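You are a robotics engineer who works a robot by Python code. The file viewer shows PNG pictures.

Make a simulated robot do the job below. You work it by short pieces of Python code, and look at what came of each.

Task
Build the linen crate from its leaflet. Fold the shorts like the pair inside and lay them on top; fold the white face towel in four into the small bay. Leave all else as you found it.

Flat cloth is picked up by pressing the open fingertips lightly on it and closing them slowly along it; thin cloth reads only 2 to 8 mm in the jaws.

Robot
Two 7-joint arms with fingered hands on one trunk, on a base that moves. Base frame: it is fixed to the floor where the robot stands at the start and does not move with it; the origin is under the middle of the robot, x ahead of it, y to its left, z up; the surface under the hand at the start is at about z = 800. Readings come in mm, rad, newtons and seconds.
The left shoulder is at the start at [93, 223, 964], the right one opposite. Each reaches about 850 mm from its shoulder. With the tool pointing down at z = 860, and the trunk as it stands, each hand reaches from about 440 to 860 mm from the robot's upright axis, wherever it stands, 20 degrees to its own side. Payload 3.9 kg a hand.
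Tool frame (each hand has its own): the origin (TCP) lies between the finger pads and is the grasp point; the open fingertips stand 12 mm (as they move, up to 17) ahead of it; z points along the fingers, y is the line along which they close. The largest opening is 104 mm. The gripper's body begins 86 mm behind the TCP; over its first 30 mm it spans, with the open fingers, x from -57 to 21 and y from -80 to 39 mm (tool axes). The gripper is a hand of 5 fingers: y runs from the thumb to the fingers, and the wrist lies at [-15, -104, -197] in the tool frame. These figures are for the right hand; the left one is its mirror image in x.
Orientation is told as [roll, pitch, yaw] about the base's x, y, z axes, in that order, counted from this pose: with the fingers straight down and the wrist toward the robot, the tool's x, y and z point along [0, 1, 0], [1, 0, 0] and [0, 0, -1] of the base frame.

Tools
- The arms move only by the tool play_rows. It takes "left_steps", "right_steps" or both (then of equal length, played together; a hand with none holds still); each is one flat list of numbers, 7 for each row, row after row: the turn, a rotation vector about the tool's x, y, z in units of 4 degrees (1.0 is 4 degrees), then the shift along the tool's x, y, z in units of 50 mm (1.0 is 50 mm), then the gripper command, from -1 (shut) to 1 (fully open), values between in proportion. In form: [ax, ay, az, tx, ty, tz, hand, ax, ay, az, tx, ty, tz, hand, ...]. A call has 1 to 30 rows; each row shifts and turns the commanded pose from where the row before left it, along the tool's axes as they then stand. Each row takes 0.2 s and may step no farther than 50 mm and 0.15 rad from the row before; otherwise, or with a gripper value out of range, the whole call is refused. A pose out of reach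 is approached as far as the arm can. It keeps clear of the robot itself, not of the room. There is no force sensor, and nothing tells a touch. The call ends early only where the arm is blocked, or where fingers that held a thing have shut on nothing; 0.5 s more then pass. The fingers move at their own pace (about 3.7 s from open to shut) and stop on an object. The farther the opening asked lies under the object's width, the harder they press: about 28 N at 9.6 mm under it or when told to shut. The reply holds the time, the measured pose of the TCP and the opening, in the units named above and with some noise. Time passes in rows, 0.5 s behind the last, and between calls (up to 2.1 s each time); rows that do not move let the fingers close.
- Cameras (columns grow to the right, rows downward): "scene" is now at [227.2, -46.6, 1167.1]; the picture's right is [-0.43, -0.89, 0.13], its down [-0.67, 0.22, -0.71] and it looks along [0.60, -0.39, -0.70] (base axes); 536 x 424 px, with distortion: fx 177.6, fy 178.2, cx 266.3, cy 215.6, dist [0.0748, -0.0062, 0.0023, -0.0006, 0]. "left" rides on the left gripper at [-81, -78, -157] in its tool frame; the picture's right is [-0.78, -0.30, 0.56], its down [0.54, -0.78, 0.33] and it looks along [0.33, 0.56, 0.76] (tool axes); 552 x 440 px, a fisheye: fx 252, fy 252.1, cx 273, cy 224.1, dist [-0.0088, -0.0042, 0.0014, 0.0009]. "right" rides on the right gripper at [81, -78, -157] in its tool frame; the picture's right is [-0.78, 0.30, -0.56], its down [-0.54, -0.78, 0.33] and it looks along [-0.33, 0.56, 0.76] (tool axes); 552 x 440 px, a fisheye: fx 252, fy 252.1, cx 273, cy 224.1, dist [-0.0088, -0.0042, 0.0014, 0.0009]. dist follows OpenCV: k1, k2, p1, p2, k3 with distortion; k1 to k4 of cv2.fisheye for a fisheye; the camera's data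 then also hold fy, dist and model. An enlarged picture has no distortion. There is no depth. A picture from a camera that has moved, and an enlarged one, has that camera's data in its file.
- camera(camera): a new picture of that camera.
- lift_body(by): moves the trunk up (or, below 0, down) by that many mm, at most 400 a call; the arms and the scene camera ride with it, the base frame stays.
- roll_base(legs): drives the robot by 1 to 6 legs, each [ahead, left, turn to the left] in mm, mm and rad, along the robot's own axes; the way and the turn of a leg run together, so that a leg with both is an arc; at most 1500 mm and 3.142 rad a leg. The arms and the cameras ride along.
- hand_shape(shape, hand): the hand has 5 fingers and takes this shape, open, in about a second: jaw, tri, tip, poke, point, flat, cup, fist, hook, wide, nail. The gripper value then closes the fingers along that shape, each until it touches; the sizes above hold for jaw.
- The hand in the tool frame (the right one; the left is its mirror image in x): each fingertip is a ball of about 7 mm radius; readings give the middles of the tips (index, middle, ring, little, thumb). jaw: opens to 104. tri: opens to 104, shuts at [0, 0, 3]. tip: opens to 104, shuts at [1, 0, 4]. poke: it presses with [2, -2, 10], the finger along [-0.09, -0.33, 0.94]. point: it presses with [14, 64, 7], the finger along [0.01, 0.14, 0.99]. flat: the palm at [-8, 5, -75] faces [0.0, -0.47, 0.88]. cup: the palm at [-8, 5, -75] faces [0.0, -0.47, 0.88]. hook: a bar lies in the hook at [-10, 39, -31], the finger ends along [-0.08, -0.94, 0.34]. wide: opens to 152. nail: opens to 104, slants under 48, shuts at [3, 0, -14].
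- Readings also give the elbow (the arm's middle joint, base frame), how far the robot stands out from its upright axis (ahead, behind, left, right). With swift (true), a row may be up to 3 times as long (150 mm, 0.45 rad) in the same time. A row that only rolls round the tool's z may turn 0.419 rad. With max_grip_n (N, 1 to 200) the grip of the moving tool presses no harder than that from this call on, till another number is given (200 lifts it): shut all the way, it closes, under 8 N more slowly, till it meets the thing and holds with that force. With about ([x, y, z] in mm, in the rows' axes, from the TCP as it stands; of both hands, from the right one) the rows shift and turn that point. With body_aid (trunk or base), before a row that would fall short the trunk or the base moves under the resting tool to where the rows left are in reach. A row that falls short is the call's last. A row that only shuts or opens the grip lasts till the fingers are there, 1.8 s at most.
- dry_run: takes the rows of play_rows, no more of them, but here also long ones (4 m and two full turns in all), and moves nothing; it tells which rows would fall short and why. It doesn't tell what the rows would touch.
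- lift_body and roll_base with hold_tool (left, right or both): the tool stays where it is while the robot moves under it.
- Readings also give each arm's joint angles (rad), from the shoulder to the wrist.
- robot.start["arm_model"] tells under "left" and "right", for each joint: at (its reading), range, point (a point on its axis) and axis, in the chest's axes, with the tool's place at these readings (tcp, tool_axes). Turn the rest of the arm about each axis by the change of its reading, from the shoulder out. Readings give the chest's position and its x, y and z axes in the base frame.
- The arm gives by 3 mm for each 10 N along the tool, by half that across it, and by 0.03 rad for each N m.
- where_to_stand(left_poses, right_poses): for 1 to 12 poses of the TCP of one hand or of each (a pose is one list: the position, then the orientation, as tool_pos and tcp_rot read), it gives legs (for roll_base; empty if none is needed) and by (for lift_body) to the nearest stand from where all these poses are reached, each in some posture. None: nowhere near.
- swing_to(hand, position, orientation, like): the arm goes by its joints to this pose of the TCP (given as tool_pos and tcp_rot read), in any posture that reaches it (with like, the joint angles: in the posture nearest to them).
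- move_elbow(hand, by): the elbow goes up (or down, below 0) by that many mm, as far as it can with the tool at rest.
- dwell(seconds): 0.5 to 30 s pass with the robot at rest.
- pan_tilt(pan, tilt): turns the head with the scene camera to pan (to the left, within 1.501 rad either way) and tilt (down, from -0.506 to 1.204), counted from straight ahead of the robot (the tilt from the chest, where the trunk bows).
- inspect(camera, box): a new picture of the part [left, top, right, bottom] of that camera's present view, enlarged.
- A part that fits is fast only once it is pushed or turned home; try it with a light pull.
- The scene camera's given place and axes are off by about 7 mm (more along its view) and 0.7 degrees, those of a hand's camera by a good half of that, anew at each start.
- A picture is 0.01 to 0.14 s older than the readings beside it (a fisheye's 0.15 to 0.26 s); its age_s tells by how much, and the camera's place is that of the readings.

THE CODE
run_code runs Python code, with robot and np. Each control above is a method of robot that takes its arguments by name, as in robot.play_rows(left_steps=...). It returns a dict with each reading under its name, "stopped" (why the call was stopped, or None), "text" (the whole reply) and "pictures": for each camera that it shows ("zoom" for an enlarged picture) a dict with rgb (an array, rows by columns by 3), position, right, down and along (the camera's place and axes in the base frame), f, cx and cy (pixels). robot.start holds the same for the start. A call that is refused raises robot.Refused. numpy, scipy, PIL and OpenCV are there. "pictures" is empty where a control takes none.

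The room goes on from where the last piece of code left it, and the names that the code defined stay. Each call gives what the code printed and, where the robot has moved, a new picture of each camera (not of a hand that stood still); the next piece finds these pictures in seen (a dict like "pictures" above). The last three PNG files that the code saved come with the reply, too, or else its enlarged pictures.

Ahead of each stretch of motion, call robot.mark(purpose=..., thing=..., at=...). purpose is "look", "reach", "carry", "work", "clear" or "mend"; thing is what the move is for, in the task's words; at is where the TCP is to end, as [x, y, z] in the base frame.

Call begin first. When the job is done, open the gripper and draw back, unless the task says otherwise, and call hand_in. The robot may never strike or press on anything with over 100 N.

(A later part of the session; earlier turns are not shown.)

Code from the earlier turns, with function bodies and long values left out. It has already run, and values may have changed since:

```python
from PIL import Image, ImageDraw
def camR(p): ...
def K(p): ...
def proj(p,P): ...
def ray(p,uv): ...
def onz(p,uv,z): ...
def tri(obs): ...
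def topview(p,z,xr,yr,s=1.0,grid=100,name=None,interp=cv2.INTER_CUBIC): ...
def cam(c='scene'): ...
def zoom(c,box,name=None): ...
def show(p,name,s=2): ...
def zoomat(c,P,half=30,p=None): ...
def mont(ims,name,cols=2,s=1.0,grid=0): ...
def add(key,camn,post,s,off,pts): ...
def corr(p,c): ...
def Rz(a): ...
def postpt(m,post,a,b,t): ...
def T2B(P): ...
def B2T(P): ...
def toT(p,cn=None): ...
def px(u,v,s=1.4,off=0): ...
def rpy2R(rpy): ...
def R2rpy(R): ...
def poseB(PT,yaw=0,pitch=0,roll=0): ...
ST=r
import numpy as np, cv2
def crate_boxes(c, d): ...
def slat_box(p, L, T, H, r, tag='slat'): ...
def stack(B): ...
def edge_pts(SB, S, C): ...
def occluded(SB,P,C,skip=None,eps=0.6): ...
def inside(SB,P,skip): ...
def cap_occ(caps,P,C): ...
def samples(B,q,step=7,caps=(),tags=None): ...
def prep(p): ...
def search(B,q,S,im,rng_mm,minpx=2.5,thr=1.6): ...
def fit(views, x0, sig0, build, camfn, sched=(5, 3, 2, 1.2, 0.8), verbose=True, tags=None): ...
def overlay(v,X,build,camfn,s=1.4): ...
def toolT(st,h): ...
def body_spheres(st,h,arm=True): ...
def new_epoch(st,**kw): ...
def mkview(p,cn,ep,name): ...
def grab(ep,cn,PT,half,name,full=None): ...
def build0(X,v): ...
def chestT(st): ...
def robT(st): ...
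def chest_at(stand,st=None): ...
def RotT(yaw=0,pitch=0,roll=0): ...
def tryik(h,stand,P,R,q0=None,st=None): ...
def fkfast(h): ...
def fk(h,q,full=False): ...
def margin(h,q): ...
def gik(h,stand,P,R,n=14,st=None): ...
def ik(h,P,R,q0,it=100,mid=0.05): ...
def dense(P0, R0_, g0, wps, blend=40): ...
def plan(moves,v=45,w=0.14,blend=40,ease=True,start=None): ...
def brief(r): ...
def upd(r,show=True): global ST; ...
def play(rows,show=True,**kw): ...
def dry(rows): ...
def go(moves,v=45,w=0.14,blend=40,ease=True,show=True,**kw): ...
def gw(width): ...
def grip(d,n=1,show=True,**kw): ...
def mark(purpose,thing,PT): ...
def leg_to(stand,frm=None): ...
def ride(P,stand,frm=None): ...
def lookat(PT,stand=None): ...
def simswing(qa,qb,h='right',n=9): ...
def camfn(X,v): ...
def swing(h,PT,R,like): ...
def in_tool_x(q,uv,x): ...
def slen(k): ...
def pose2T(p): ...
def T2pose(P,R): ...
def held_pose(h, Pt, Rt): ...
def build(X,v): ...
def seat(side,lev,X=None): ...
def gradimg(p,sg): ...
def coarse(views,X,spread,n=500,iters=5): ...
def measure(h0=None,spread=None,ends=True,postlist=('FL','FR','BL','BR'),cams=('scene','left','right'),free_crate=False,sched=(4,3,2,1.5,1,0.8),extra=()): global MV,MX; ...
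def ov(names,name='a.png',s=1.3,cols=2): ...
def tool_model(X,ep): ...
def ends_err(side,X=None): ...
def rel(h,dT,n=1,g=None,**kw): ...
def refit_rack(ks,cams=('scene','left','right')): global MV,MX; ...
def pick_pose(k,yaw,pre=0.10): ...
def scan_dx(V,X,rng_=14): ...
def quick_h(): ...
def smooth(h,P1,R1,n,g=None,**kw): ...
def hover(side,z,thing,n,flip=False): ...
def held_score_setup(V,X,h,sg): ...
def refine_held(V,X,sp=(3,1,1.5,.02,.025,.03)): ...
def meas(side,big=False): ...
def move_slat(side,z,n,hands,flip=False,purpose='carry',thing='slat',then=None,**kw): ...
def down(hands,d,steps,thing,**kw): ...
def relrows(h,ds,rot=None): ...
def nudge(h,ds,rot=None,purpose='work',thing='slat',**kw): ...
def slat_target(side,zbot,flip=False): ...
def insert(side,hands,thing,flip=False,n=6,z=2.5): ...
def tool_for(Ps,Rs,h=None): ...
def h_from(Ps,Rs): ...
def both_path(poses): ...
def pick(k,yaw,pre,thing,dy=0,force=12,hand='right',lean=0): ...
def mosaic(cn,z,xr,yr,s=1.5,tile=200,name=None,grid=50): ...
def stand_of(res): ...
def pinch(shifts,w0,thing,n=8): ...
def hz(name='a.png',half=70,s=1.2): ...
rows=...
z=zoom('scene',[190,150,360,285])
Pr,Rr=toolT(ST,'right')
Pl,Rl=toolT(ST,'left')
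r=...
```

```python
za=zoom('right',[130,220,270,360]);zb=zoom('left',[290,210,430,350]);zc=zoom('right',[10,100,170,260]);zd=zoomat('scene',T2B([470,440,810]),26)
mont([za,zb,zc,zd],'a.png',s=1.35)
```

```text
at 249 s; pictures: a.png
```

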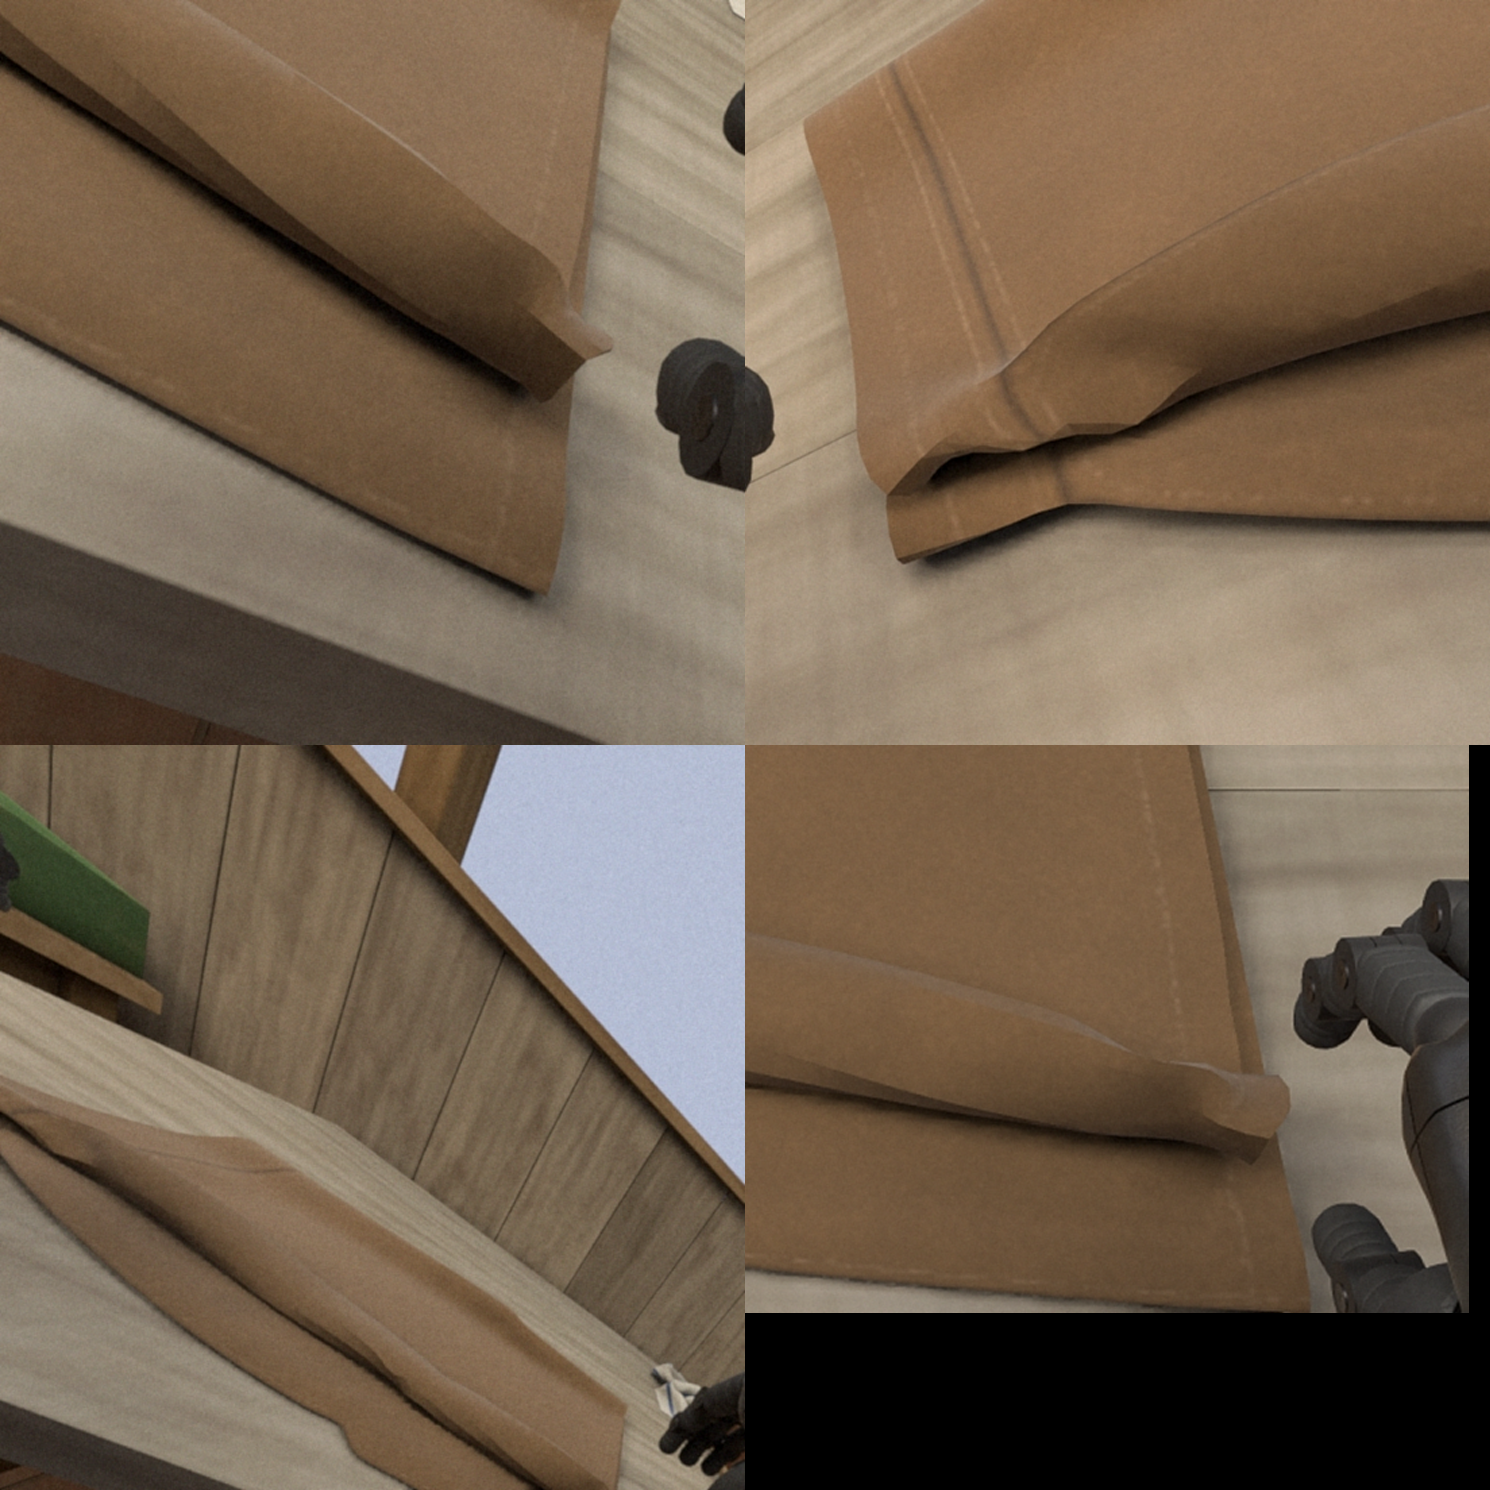

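```python
import inspect as _i
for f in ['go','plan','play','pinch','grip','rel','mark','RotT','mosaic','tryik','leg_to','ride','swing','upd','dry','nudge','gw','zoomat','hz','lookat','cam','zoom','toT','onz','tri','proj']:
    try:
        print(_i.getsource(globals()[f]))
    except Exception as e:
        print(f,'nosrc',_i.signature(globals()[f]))
print(ST['text'])
m=mosaic('scene',808,(340,780),(300,940),1.7,230,'b.png')
```

```text
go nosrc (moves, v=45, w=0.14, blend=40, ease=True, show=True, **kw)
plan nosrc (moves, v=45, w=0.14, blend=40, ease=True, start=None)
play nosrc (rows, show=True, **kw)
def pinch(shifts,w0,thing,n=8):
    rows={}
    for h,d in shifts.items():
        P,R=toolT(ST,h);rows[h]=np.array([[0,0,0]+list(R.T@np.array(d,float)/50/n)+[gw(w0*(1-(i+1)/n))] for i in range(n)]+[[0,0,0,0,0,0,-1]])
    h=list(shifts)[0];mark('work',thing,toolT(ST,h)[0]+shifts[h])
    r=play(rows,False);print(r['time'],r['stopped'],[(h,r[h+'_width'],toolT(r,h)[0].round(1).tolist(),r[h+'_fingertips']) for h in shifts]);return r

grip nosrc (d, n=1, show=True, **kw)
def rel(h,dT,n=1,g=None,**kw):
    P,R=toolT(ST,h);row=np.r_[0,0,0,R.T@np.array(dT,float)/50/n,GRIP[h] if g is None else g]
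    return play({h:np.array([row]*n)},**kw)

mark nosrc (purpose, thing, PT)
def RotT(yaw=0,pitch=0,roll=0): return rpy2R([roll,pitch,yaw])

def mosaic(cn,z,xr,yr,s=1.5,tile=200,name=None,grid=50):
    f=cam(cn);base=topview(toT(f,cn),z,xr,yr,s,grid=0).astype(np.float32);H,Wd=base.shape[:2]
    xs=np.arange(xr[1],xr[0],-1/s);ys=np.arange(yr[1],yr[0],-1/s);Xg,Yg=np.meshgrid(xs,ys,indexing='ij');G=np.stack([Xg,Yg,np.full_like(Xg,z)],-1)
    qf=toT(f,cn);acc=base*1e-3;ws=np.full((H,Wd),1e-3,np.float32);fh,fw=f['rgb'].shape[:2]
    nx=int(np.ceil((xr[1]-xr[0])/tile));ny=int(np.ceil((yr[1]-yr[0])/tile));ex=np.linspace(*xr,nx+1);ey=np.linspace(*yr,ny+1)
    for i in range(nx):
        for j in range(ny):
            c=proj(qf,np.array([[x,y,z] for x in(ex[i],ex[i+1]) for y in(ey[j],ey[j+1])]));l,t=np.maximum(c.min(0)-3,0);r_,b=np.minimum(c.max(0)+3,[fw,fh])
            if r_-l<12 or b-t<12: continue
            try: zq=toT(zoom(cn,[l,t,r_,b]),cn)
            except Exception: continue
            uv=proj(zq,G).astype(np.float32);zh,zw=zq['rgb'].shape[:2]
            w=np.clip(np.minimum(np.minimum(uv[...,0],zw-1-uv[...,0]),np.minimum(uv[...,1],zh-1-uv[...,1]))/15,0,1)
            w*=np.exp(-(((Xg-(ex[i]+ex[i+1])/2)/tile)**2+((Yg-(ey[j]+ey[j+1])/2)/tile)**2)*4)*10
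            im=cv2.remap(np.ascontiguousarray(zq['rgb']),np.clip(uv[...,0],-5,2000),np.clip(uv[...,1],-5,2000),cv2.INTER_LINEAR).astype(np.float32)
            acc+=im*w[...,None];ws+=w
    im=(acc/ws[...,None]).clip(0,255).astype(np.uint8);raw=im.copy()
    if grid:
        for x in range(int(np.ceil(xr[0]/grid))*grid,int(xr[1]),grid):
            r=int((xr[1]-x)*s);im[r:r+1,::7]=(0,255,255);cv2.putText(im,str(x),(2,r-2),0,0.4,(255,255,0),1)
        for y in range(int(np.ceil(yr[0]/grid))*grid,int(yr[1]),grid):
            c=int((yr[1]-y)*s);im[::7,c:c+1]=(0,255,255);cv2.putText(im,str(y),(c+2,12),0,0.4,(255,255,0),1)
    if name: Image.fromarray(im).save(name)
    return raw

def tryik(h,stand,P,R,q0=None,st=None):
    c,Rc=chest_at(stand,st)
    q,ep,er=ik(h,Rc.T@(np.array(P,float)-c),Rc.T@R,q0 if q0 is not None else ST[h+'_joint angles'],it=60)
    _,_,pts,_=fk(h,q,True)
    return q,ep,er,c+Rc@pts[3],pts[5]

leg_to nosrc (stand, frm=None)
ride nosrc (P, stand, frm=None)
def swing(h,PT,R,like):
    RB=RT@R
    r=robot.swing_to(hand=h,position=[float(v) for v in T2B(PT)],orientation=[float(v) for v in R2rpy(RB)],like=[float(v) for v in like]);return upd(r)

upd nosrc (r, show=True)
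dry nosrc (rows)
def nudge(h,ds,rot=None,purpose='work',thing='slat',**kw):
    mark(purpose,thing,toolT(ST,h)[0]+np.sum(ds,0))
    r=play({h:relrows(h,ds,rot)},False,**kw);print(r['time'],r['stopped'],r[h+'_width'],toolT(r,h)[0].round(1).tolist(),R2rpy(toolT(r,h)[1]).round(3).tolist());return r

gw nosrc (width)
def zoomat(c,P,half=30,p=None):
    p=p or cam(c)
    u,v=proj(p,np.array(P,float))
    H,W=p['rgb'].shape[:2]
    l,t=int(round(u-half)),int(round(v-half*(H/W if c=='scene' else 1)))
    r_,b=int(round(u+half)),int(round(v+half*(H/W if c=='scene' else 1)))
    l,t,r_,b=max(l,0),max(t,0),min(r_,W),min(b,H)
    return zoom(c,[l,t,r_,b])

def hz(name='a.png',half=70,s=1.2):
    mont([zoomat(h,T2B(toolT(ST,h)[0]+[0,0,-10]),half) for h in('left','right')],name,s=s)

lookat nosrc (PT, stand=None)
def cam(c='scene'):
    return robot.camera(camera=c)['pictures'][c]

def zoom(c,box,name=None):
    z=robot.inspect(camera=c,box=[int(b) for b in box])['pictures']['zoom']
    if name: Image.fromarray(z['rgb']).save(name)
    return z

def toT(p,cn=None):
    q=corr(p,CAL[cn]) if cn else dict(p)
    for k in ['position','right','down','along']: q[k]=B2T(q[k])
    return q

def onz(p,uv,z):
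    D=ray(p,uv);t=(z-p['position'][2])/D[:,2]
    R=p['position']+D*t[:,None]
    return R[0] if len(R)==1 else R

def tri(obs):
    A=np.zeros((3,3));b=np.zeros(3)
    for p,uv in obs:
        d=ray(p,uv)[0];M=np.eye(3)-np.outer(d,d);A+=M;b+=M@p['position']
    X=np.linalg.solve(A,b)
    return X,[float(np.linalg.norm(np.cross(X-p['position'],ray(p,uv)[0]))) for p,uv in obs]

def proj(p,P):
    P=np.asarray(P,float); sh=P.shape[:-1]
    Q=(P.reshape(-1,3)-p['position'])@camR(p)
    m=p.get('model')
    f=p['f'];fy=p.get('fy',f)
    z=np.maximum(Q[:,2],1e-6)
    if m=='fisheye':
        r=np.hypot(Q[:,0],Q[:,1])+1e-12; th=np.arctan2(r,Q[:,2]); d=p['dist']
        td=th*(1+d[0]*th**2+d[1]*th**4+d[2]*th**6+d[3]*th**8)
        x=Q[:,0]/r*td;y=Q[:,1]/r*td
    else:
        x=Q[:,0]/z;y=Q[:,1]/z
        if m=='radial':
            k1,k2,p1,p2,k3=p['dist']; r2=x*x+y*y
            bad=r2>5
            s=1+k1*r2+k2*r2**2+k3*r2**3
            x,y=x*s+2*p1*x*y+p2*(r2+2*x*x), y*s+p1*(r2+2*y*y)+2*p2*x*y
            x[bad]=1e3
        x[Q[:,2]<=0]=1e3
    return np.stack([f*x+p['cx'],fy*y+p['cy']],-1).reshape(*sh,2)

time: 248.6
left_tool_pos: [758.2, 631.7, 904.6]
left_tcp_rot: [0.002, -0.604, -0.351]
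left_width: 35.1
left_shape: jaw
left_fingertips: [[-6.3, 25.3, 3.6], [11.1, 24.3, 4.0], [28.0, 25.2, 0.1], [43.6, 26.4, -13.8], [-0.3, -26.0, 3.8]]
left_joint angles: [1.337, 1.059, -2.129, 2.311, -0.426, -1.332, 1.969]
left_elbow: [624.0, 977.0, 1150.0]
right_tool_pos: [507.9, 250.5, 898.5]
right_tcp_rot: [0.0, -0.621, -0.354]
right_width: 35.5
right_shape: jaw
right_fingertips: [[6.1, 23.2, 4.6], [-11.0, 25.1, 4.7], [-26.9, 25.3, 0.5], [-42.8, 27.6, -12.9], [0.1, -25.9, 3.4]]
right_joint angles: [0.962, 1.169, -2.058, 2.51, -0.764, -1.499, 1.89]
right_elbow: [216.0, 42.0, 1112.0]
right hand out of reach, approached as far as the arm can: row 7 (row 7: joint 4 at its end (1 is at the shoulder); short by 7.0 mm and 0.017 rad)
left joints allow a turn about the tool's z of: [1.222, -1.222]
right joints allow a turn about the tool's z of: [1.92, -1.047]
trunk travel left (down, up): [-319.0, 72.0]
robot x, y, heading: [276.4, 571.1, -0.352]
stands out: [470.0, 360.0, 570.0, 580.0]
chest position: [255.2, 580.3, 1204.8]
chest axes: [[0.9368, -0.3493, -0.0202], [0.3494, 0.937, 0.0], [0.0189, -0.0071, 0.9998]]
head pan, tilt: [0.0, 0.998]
at 249 s; pictures: b.png
```

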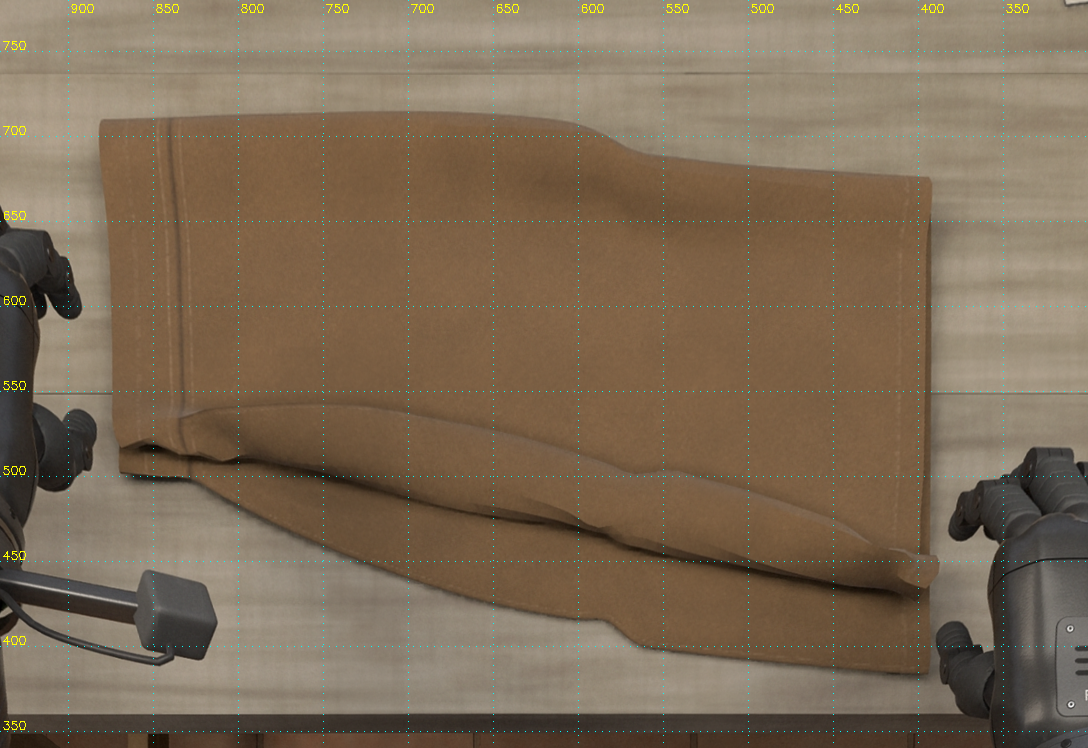

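```python
a=zoomat('right',T2B([445,430,812]),70); b=zoomat('left',T2B([510,800,812]),80)
Image.fromarray(a['rgb']).save('a.png');Image.fromarray(b['rgb']).save('b.png')
mont([cam('left'),cam('right')],'c.png',s=1.3)
print(a['rgb'].shape)
```

```text
(552, 552, 3)
at 249 s; pictures: a.png, b.png, c.png
```

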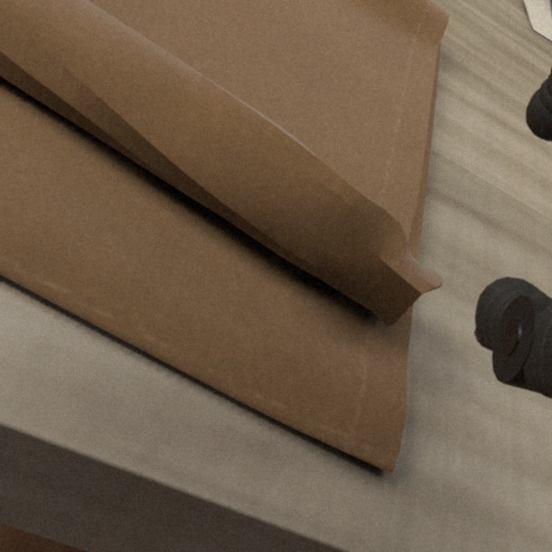

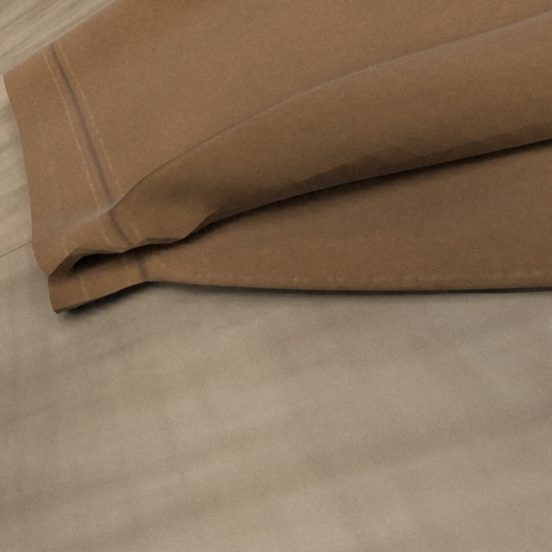

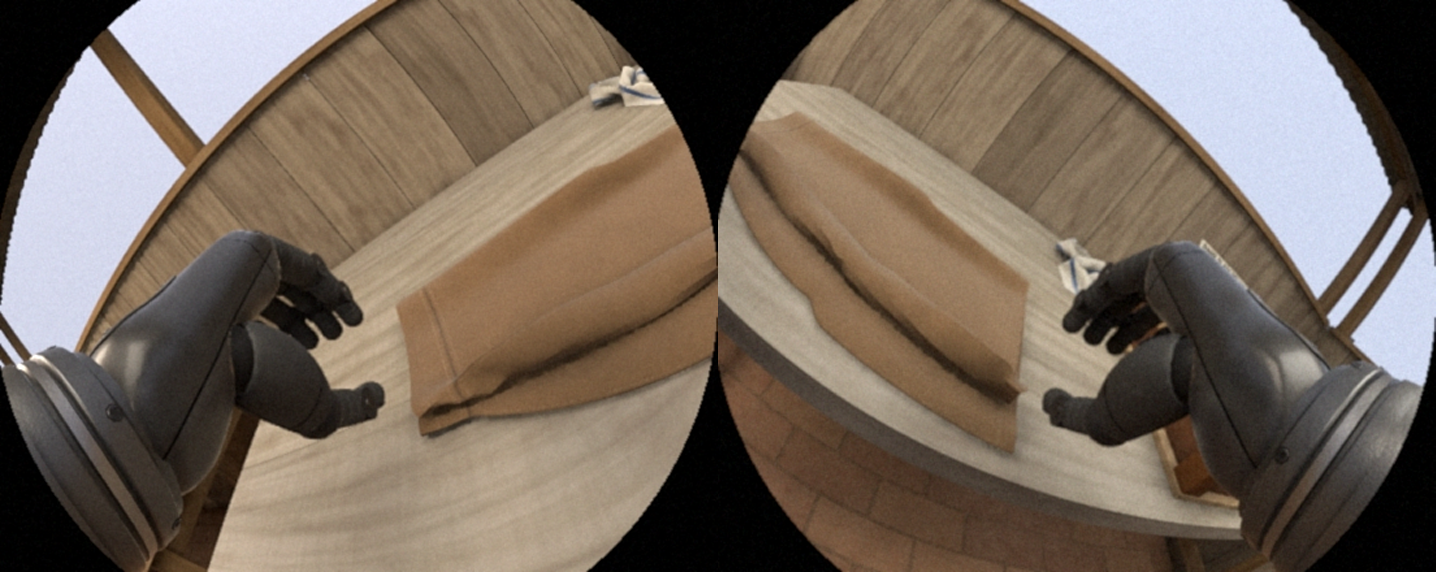

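```python
def enh(im,lo=1,hi=99):
    im=im.astype(float);g=im.mean(2);a,b=np.percentile(g,[lo,hi]);return np.clip((im-a*0.9)/(b-a*0.9)*200+20,0,255).astype(np.uint8)
L=[]
for c,P,h in [('scene',[525,760,815],16),('scene',[495,570,815],16),('scene',[455,430,815],16),('left',[520,800,815],30),('left',[515,720,815],30),('right',[470,480,815],30)]:
    zs=[zoomat(c,T2B(P),h)['rgb'].astype(float) for k in range(4)]
    im=np.mean(zs,0);im=cv2.resize(im,(520,420));L.append(enh(im))
Image.fromarray(np.vstack([np.hstack(L[:3]),np.hstack(L[3:])])).save('a.png')
```

```text
at 249 s; pictures: a.png
```

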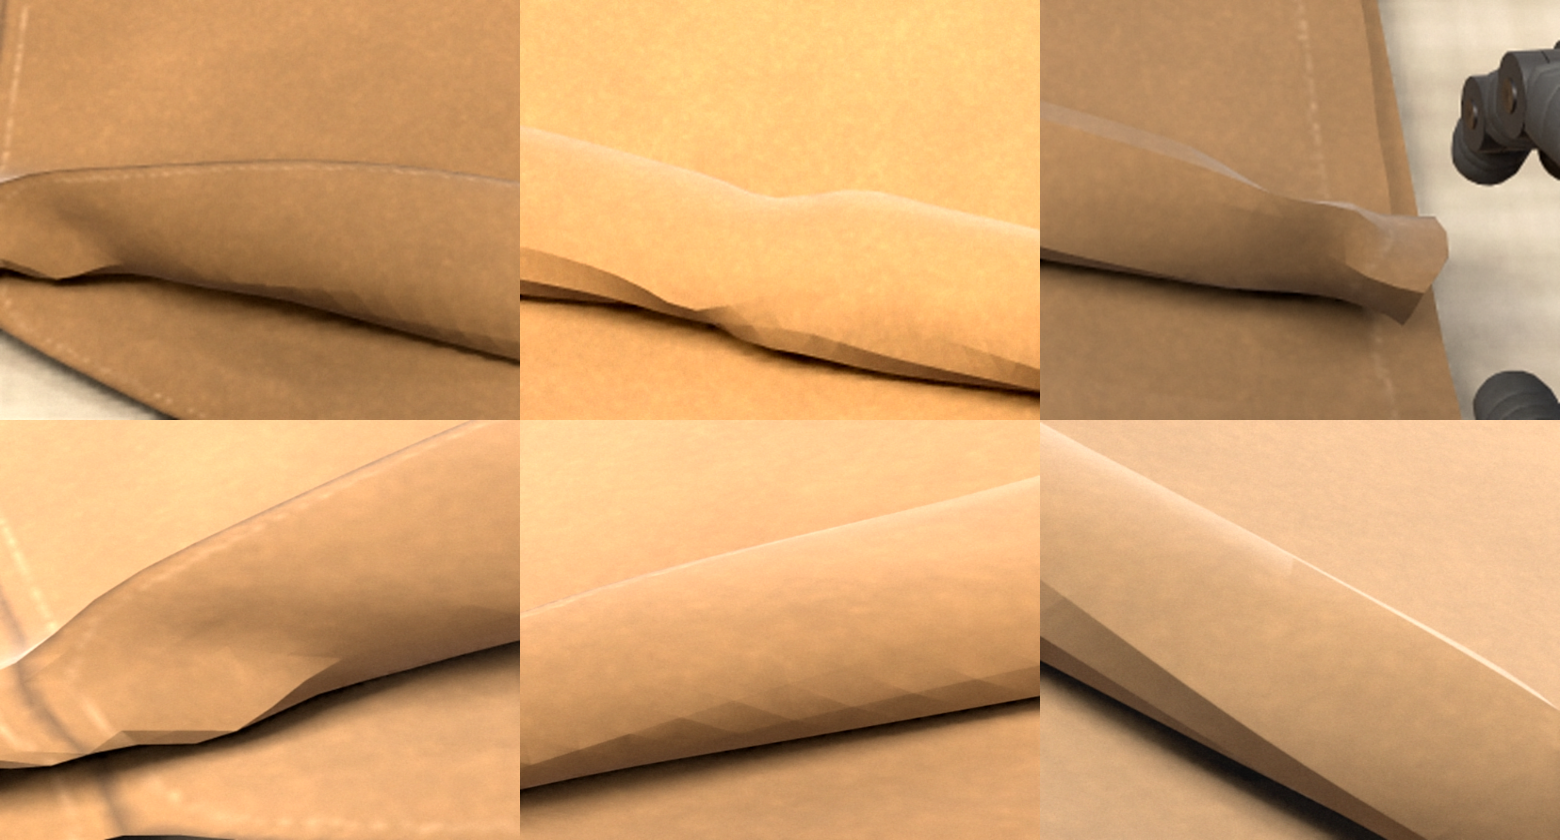

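```python
from scipy import ndimage as ndi
def avgzoom(c,PT,half,n=3):
    p=cam(c);zs=[zoomat(c,T2B(PT),half,p) for k in range(n)];q=toT(zs[0],c);q['g']=np.mean([z['rgb'].astype(np.float32).mean(2) for z in zs],0);return q
def patch(q,C,z,half,s=2):
    g=np.arange(-half,half+1e-6,1/s);Xg,Yg=np.meshgrid(C[0]-g,C[1]-g,indexing='ij');uv=proj(q,np.stack([Xg,Yg,np.full_like(Xg,z)],-1)).astype(np.float32)
    im=cv2.remap(q['g'],uv[...,0],uv[...,1],cv2.INTER_LINEAR,borderMode=cv2.BORDER_REFLECT)
    im=ndi.gaussian_filter(im,1.5)-ndi.gaussian_filter(im,7);return im/ (im.std()+1e-6)
def height(C,c2,half=14,zs=np.arange(796,835,0.5),verbose=True):
    a=avgzoom('scene',[C[0],C[1],808],18);b=avgzoom(c2,[C[0],C[1],808],45)
    best=[]
    for z in zs:
        A=patch(a,C,z,half);B=patch(b,C,z,half+3)
        r=cv2.matchTemplate(B.astype(np.float32),A.astype(np.float32),cv2.TM_CCOEFF_NORMED)
        best.append((r[6,6],r.max(),np.unravel_index(r.argmax(),r.shape)))
    k=int(np.argmax([b_[0] for b_ in best]));k2=int(np.argmax([b_[1] for b_ in best]))
    if verbose: print(C,c2,'z',zs[k],round(float(best[k][0]),2),'| free',zs[k2],round(float(best[k2][1]),2),(np.array(best[k2][2])-6)/2)
    return zs[k]
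for C,c2 in [((450,820),'left'),((460,680),'left'),((565,760),'left'),((560,680),'left'),((600,835),'left'),((520,750),'left'),((370,480),'right'),((415,470),'right'),((510,470),'right'),((530,540),'right'),((520,410),'right'),((465,480),'right')]:
    height(C,c2)
print(robot.start['text'][:1500])
```

```text
(450, 820) left z 802.5 0.28 | free 819.0 0.71 [3. 0.]
(460, 680) left z 813.5 0.24 | free 815.5 0.63 [ 3. -3.]
(565, 760) left z 807.0 0.06 | free 812.0 0.45 [3.  0.5]
(560, 680) left z 830.5 0.13 | free 811.0 0.81 [3. 1.]
(600, 835) left z 824.0 0.94 | free 813.0 0.99 [3.  0.5]
(520, 750) left z 796.5 0.64 | free 796.0 0.69 [-1.5 -2.5]
(370, 480) right z 802.0 1.0 | free 802.0 1.0 [ 0.  -0.5]
(415, 470) right z 816.5 0.68 | free 819.5 0.81 [ 3.  -1.5]
(510, 470) right z 811.0 0.28 | free 814.0 0.4 [2.5 1. ]
(530, 540) right z 810.5 0.62 | free 814.0 0.76 [3. 2.]
(520, 410) right z 812.5 0.82 | free 811.0 0.96 [-0.5  1. ]
(465, 480) right z 834.5 0.34 | free 798.5 0.57 [-3.  3.]
time: 0.0
left_tool_pos: [503.5, -23.4, 1057.5]
left_tcp_rot: [0.002, 0.002, 0.002]
left_width: 103.7
left_shape: jaw
left_fingertips: [[-6.3, 57.6, 3.3], [11.3, 59.5, 3.5], [28.0, 60.0, 0.1], [42.9, 57.1, -19.4], [0.1, -58.5, 2.0]]
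left_joint angles: [2.525, 0.23, -1.433, 1.541, 1.58, -1.712, 1.314]
left_elbow: [347.0, 278.0, 1164.0]
right_tool_pos: [337.2, -502.0, 1009.7]
right_tcp_rot: [0.002, 0.0, 0.0]
right_width: 103.7
right_shape: jaw
right_fingertips: [[5.8, 58.1, 3.2], [-10.9, 59.0, 4.4], [-28.4, 59.3, -0.2], [-43.0, 57.2, -19.6], [-0.5, -59.5, 1.9]]
right_joint angles: [-0.873, 1.422, 2.147, 1.876, 1.71, -1.878, 0.188]
right_elbow: [59.0, -550.0, 962.0]
trunk travel left (down, up): [-102.0, 289.0]
robot x, y, heading: [3.5, 3.1, -0.0]
stands out: [580.0, 450.0, 340.0, 610.0]
chest position: [56.0, -2.2, 975.2]
chest axes: [[0.9562, 0.0007, -0.2928], [0.0, 1.0, 0.0022], [0.2928, -0.0021, 0.9562]]
head pan, tilt: [-0.466, 0.511]
at 249 s; pictures: 1382_zoom.png, 1383_zoom.png, 1384_zoom.png
```

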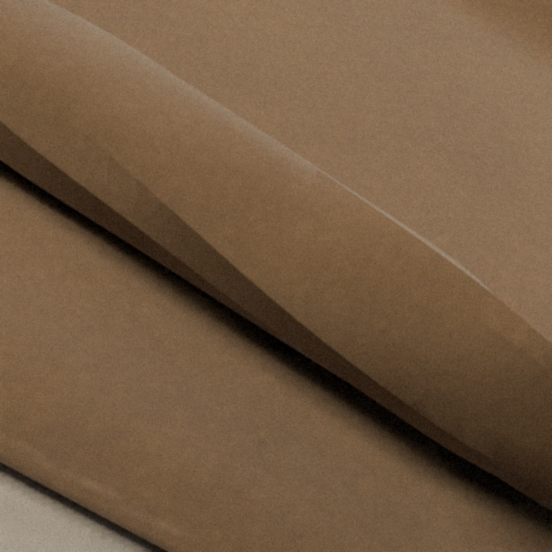

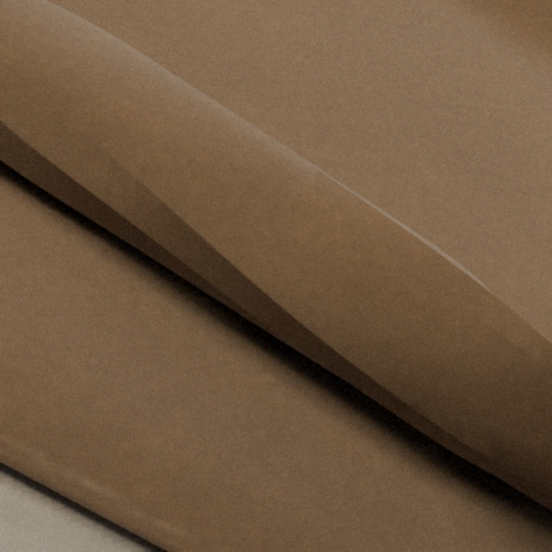

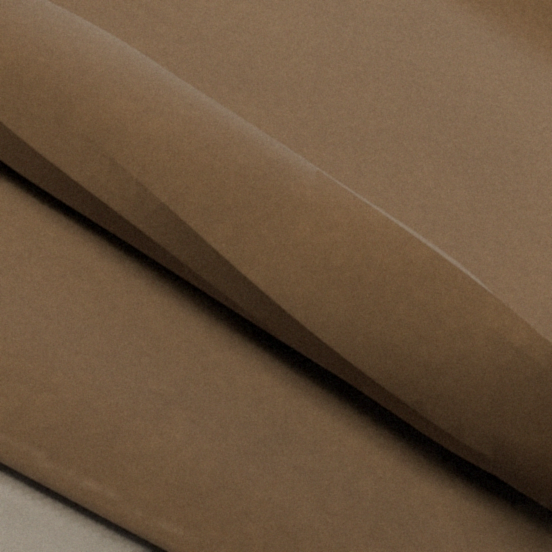

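```python
def stereo(C,c2,half=12,z0=808,sr=14,c1='scene',verbose=True,h1=18,h2=50):
    a=avgzoom(c1,[C[0],C[1],z0],h1);b=avgzoom(c2,[C[0],C[1],z0],h2)
    A=patch(a,C,z0,half);B=patch(b,C,z0,half+sr)
    r=cv2.matchTemplate(B.astype(np.float32),A.astype(np.float32),cv2.TM_CCOEFF_NORMED)
    i,j=np.unravel_index(r.argmax(),r.shape)
    d=-(np.array([i,j])-2*sr)/2
    Pa=np.array([C[0],C[1],z0],float);Pb=Pa+[d[0],d[1],0]
    X,e=tri([(a,proj(a,Pa)),(b,proj(b,Pb))])
    if verbose: print(C,c2,round(float(r.max()),2),d,X.round(1),np.round(e,1))
    return X
for C,c2 in [((450,820),'left'),((420,720),'left'),((465,690),'left'),((575,760),'left'),((565,680),'left'),((600,835),'left'),((520,750),'left'),((740,760),'left'),((372,500),'right'),((418,480),'right'),((520,470),'right'),((540,540),'right'),((520,425),'right'),((468,480),'right'),((600,470),'right')]:
    stereo(C,c2)
Image.fromarray(np.zeros((8,8,3),np.uint8)).save('a.png')
```

```text
(450, 820) left 0.52 [ -3.  -11.5] [409.9 796.7 877.4] [2.8 2.8]
(420, 720) left 0.89 [-3.  1.] [419.  720.3 806.9] [1.4 1.4]
(465, 690) left 0.28 [ 0. -9.] [456.  688.4 822.6] [0.8 0.8]
(575, 760) left 0.75 [-2.  -1.5] [574.4 759.2 807.8] [1. 1.]
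(565, 680) left 0.77 [-1.5 -2.5] [561.9 679.2 810.6] [1.2 1.2]
(600, 835) left 0.99 [ 0.5 -0.5] [599.2 834.5 809. ] [0.2 0.2]
(520, 750) left 0.59 [-6.5 14. ] [548.5 760.1 767.9] [2.6 2.6]
(740, 760) left 0.4 [-10.5   1.5] [748.5 761.4 799.4] [0.6 0.6]
(372, 500) right 0.82 [-2.5 -0.5] [373.9 499.3 802.6] [0.5 0.5]
(418, 480) right 0.55 [-0.5  0. ] [418.4 479.9 807.1] [0.1 0.1]
(520, 470) right 0.75 [3. 0.] [518.2 470.6 810.9] [0.2 0.2]
(540, 540) right 0.72 [3.  0.5] [538.6 540.1 810.4] [0.3 0.3]
(520, 425) right 0.8 [ 3. -1.] [518.2 425.6 810.9] [0.4 0.4]
(468, 480) right 0.33 [14. 11.] [454.3 488.7 829.8] [3.2 3.2]
(600, 470) right 0.64 [ 4.  -0.5] [598.1 470.3 810.7] [0.4 0.4]
at 249 s; pictures: a.png
```

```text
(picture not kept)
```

```python
RL=RotT(-np.pi/2-0.12,0);RR=RotT(np.pi/2-0.25,0)
mv={'left':[([555,745,875],RotT(-1.3,-0.1),1),([563,718,842],RL,1)],'right':[([490,480,875],RotT(1.05,-0.1),1),([515,498,842],RR,1)]}
rows,trk=plan(mv,v=40,w=0.14)
print({h:len(rows[h]) for h in rows});print(dry(rows))
st=robT(ST)
for h,Ps,R in(('left',[(563,718,823),(430,735,823)],RL),('right',[(515,498,823),(380,515,823)],RR)):
    for P in Ps:
        q,ep,er,el,w=tryik(h,st,P,R);print(h,P,q.round(2),round(ep,1),round(er,3),el.round(0))
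print([ (j['range']) for j in robot.start['arm_model']['left']['joints']] if 'joints' in robot.start['arm_model']['left'] else robot.start['arm_model']['left'])
```

```text
{'left': 15, 'right': 15}
DRY 15 every row is in reach
left fingertips at the last pose, as now bent (base frame): [[761.0, 459.0, 837.0], [776.0, 452.0, 837.0], [791.0, 444.0, 841.0], [803.0, 435.0, 854.0], [789.0, 502.0, 838.0]]
right fingertips at the last pose, as now bent (base frame): [[664.0, 312.0, 837.0], [678.0, 303.0, 837.0], [692.0, 294.0, 841.0], [706.0, 287.0, 853.0], [640.0, 268.0, 839.0]]
{'stopped': None, 'text': 'every row is in reach\nleft fingertips at the last pose, as now bent (base frame): [[761.0, 459.0, 837.0], [776.0, 452.0, 837.0], [791.0, 444.0, 841.0], [803.0, 435.0, 854.0], [789.0, 502.0, 838.0]]\nright fingertips at the last pose, as now bent (base frame): [[664.0, 312.0, 837.0], [678.0, 303.0, 837.0], [692.0, 294.0, 841.0], [706.0, 287.0, 853.0], [640.0, 268.0, 839.0]]', 'every row is in reach': '', 'left fingertips at the last pose, as now bent (base frame)': [[761.0, 459.0, 837.0], [776.0, 452.0, 837.0], [791.0, 444.0, 841.0], [803.0, 435.0, 854.0], [789.0, 502.0, 838.0]], 'right fingertips at the last pose, as now bent (base frame)': [[664.0, 312.0, 837.0], [678.0, 303.0, 837.0], [692.0, 294.0, 841.0], [706.0, 287.0, 853.0], [640.0, 268.0, 839.0]], 'pictures': {}}
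left (563, 718, 823) [ 1.38  0.48 -1.83  1.18 -0.93  0.89  1.82] 0.0 0.0 [ 370.  992. 1137.]
left (430, 735, 823) [ 1.63  0.68 -2.24  1.8  -0.97  0.47  2.03] 0.0 0.0 [ 343. 1051. 1202.]
right (515, 498, 823) [ 1.72  0.61 -2.41  1.61 -0.57  0.32  1.93] 0.0 0.0 [ 350.  233. 1227.]
right (380, 515, 823) [ 1.51  0.91 -2.16  2.11  1.14 -0.41  0.01] 0.0 0.0 [ 289.  163. 1177.]
{'at': [2.52549, 0.22969, -1.43274, 1.54113, 1.58022, -1.71234, 1.31406], 'range': [[-1.15192, 2.96706], [-0.40143, 2.56563], [-2.56563, 2.56563], [0.03491, 2.51327], [-2.86234, 2.86234], [-2.00713, 2.00713], [-3.00197, 3.00197]], 'point': [[38.4, 155.7, 0.0], [38.5, 225.2, -0.2], [93.7, 247.7, 78.0], [222.8, 280.9, 265.6], [237.3, 193.5, 309.3], [244.2, -3.2, 368.8], [288.7, -3.3, 336.4]], 'axis': [[-0.0007, -1.0, 0.0021], [-0.817, 0.0018, 0.5766], [-0.5616, -0.229, -0.7951], [0.8272, -0.1356, -0.5452], [-0.0337, 0.9567, -0.2891], [-0.5686, -0.2562, -0.7817], [-0.809, 0.0017, 0.5878]], 'slides': [False, False, False, False, False, False, False], 'tcp': [401.7, -18.7, 210.7], 'tool_axes': [[-0.0001, 1.0, -0.003], [0.9563, 0.0009, 0.2923], [0.2923, -0.0028, -0.9563]]}
at 249 s; pictures: scene
```

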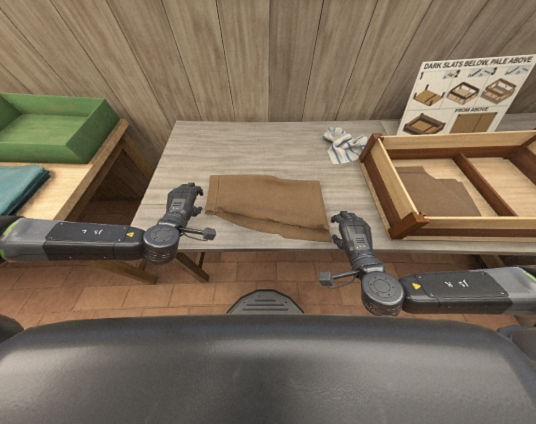

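```python
mark('mend','shorts',[515,498,842])
r=play(rows)
hz('a.png',80,1.2)
m=mosaic('scene',810,(340,780),(300,940),1.7,230,'b.png')
```

```text
NOTE ["left joints allow a turn about the tool's z of: [5.411, -0.524]", "right joints allow a turn about the tool's z of: [3.142, -2.618]"]
t=254.6 stop=None rob=[61.604, 631.472, 0.002]
 l P=[564.0, 718.5, 840.8] rpy=[-0.002, 0.002, -1.691] w=97.6 q=[1.7, 0.36, -2.38, 1.23, -0.27, 0.73, 1.5] el=[391.0, 957.0, 1222.0]
 r P=[514.7, 498.2, 841.2] rpy=[0.002, 0.0, 1.32] w=98.9 q=[1.12, 0.82, -1.43, 1.66, 1.61, -0.84, -0.64] el=[292.0, 183.0, 1098.0]
at 255 s; pictures: scene, right, left, a.png, b.png
```

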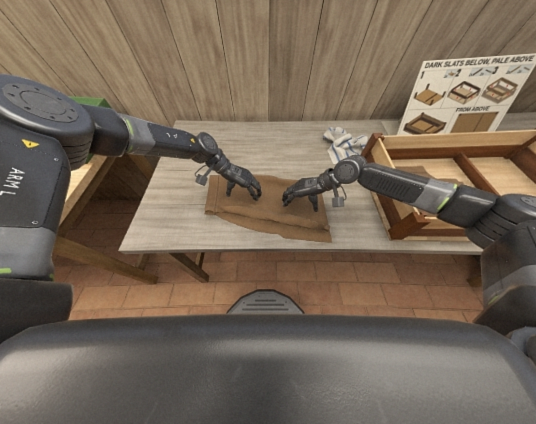

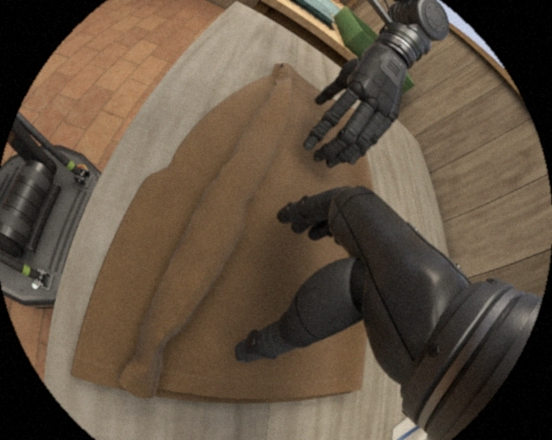

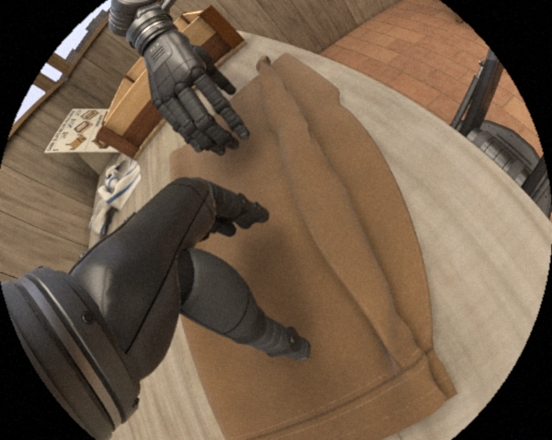

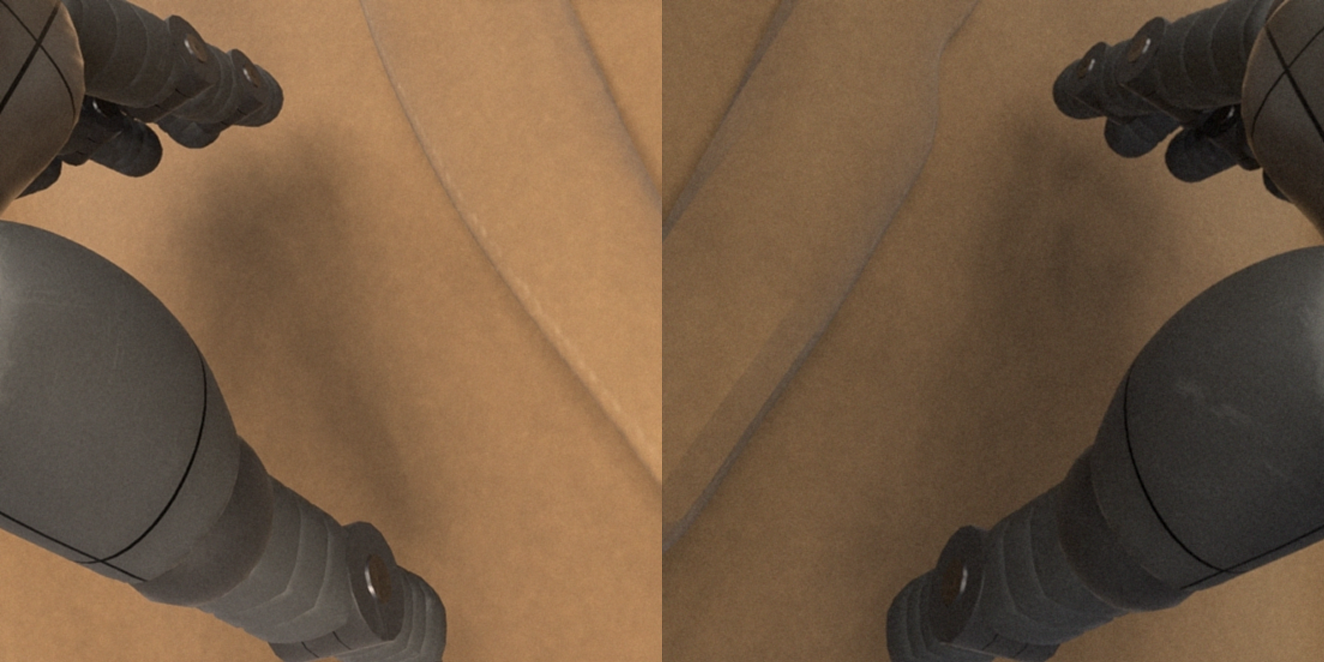

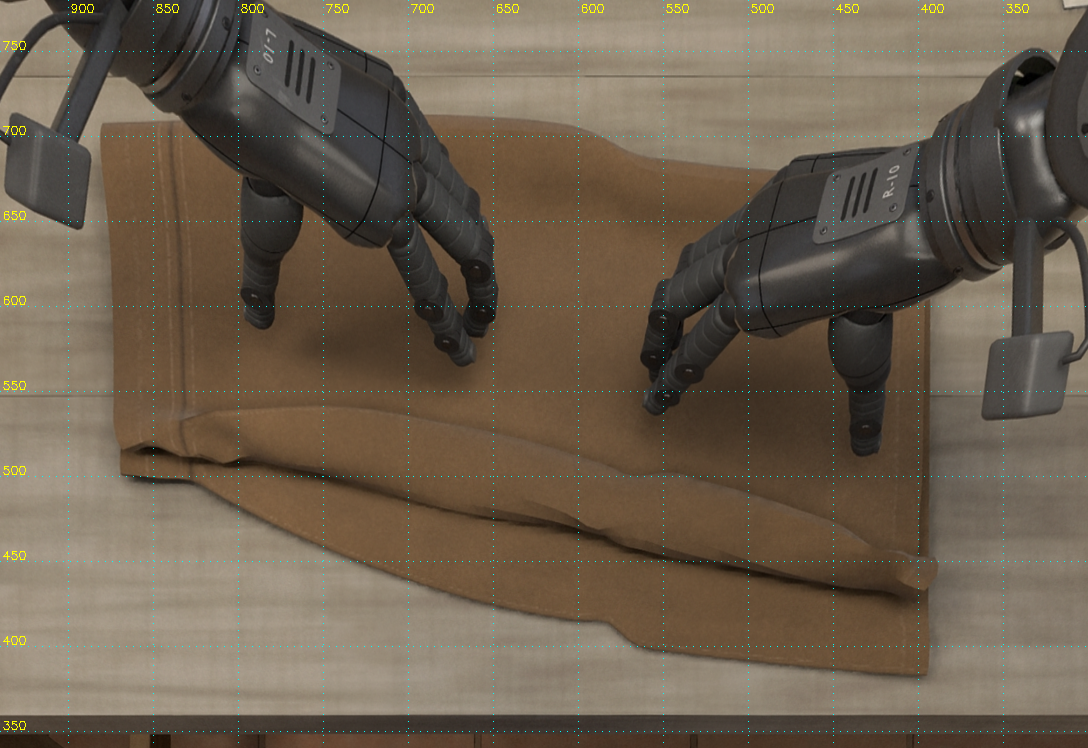

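```python
mv={'left':[([557,719,823.5],RL,1),([495,727,823.5],RL,1)],'right':[([508,499,823.5],RR,1),([446,507,823.5],RR,1)]}
mark('mend','shorts',[446,507,823.5])
r=go(mv,v=14,blend=6)
m=mosaic('scene',810,(340,780),(300,940),1.7,230,'b.png')
```

```text
NOTE ["left joints allow a turn about the tool's z of: [5.585, -0.349]", "right joints allow a turn about the tool's z of: [2.793, -2.967]"]
t=256.7 stop=None rob=[61.604, 631.472, 0.002]
 l P=[495.4, 726.8, 823.6] rpy=[-0.002, 0.0, -1.691] w=97.6 q=[1.68, 0.52, -2.33, 1.55, -0.55, 0.55, 1.68] el=[371.0, 1006.0, 1216.0]
 r P=[446.3, 506.6, 823.7] rpy=[0.002, 0.0, 1.32] w=98.9 q=[1.05, 0.91, -1.48, 1.9, 1.41, -0.75, -0.44] el=[263.0, 162.0, 1094.0]
at 257 s; pictures: scene, right, left, b.png
```

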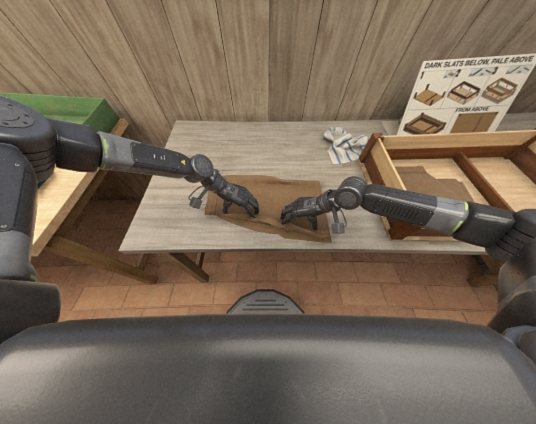

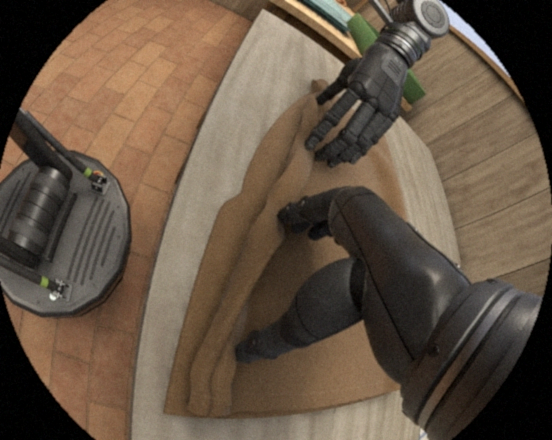

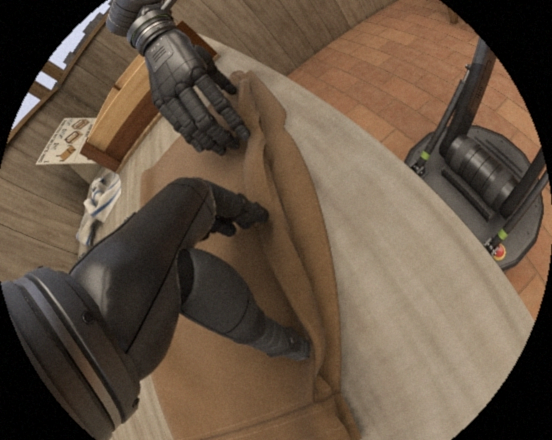

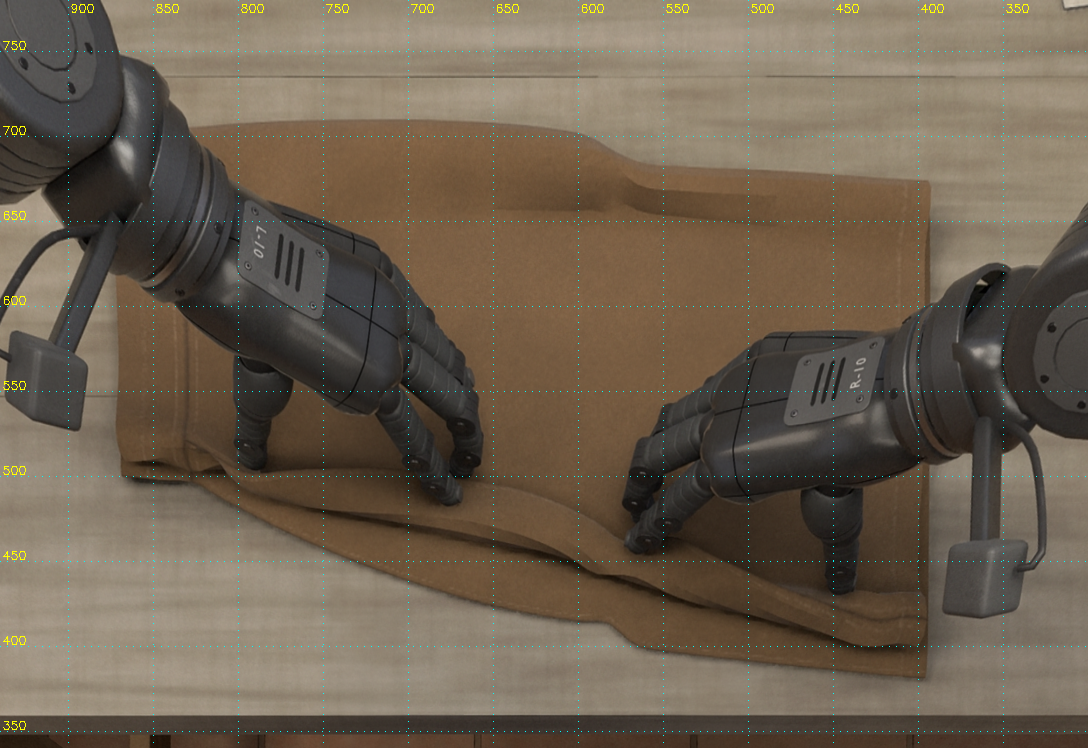

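```python
mv={'left':[([425,735,823.5],RL,1),([412,737,850],RL,0.9)],'right':[([378,515,823.5],RR,1),([367,516,850],RR,0.9)]}
rows,trk=plan(mv,v=14,blend=8);d=dry(rows)
mark('mend','shorts',[367,516,850])
r=play(rows)
m=mosaic('scene',810,(340,780),(300,940),1.7,230,'b.png')
```

```text
DRY 10 every row is in reach
left fingertips at the last pose, as now bent (base frame): [[611.0, 504.0, 846.0], [624.0, 491.0, 846.0], [639.0, 484.0, 849.0], [653.0, 479.0, 869.0], [668.0, 601.0, 848.0]]
right fingertips at the last pose, as now bent (base frame): [[551.0, 408.0, 847.0], [565.0, 400.0, 846.0], [580.0, 391.0, 850.0], [591.0, 380.0, 869.0], [489.0, 308.0, 848.0]]
NOTE ["left joints allow a turn about the tool's z of: [5.76, -0.175]", "right joints allow a turn about the tool's z of: [1.571, -3.491]"]
t=259.5 stop=None rob=[61.604, 631.472, 0.002]
 l P=[411.2, 737.3, 850.0] rpy=[-0.002, 0.0, -1.691] w=97.2 q=[1.79, 0.69, -2.37, 1.93, -0.9, 0.4, 2.03] el=[340.0, 1052.0, 1240.0]
 r P=[366.8, 516.3, 849.5] rpy=[0.002, 0.002, 1.32] w=97.6 q=[1.02, 1.03, -1.5, 2.22, 1.17, -0.78, -0.15] el=[235.0, 139.0, 1104.0]
at 260 s; pictures: scene, right, left, b.png
```

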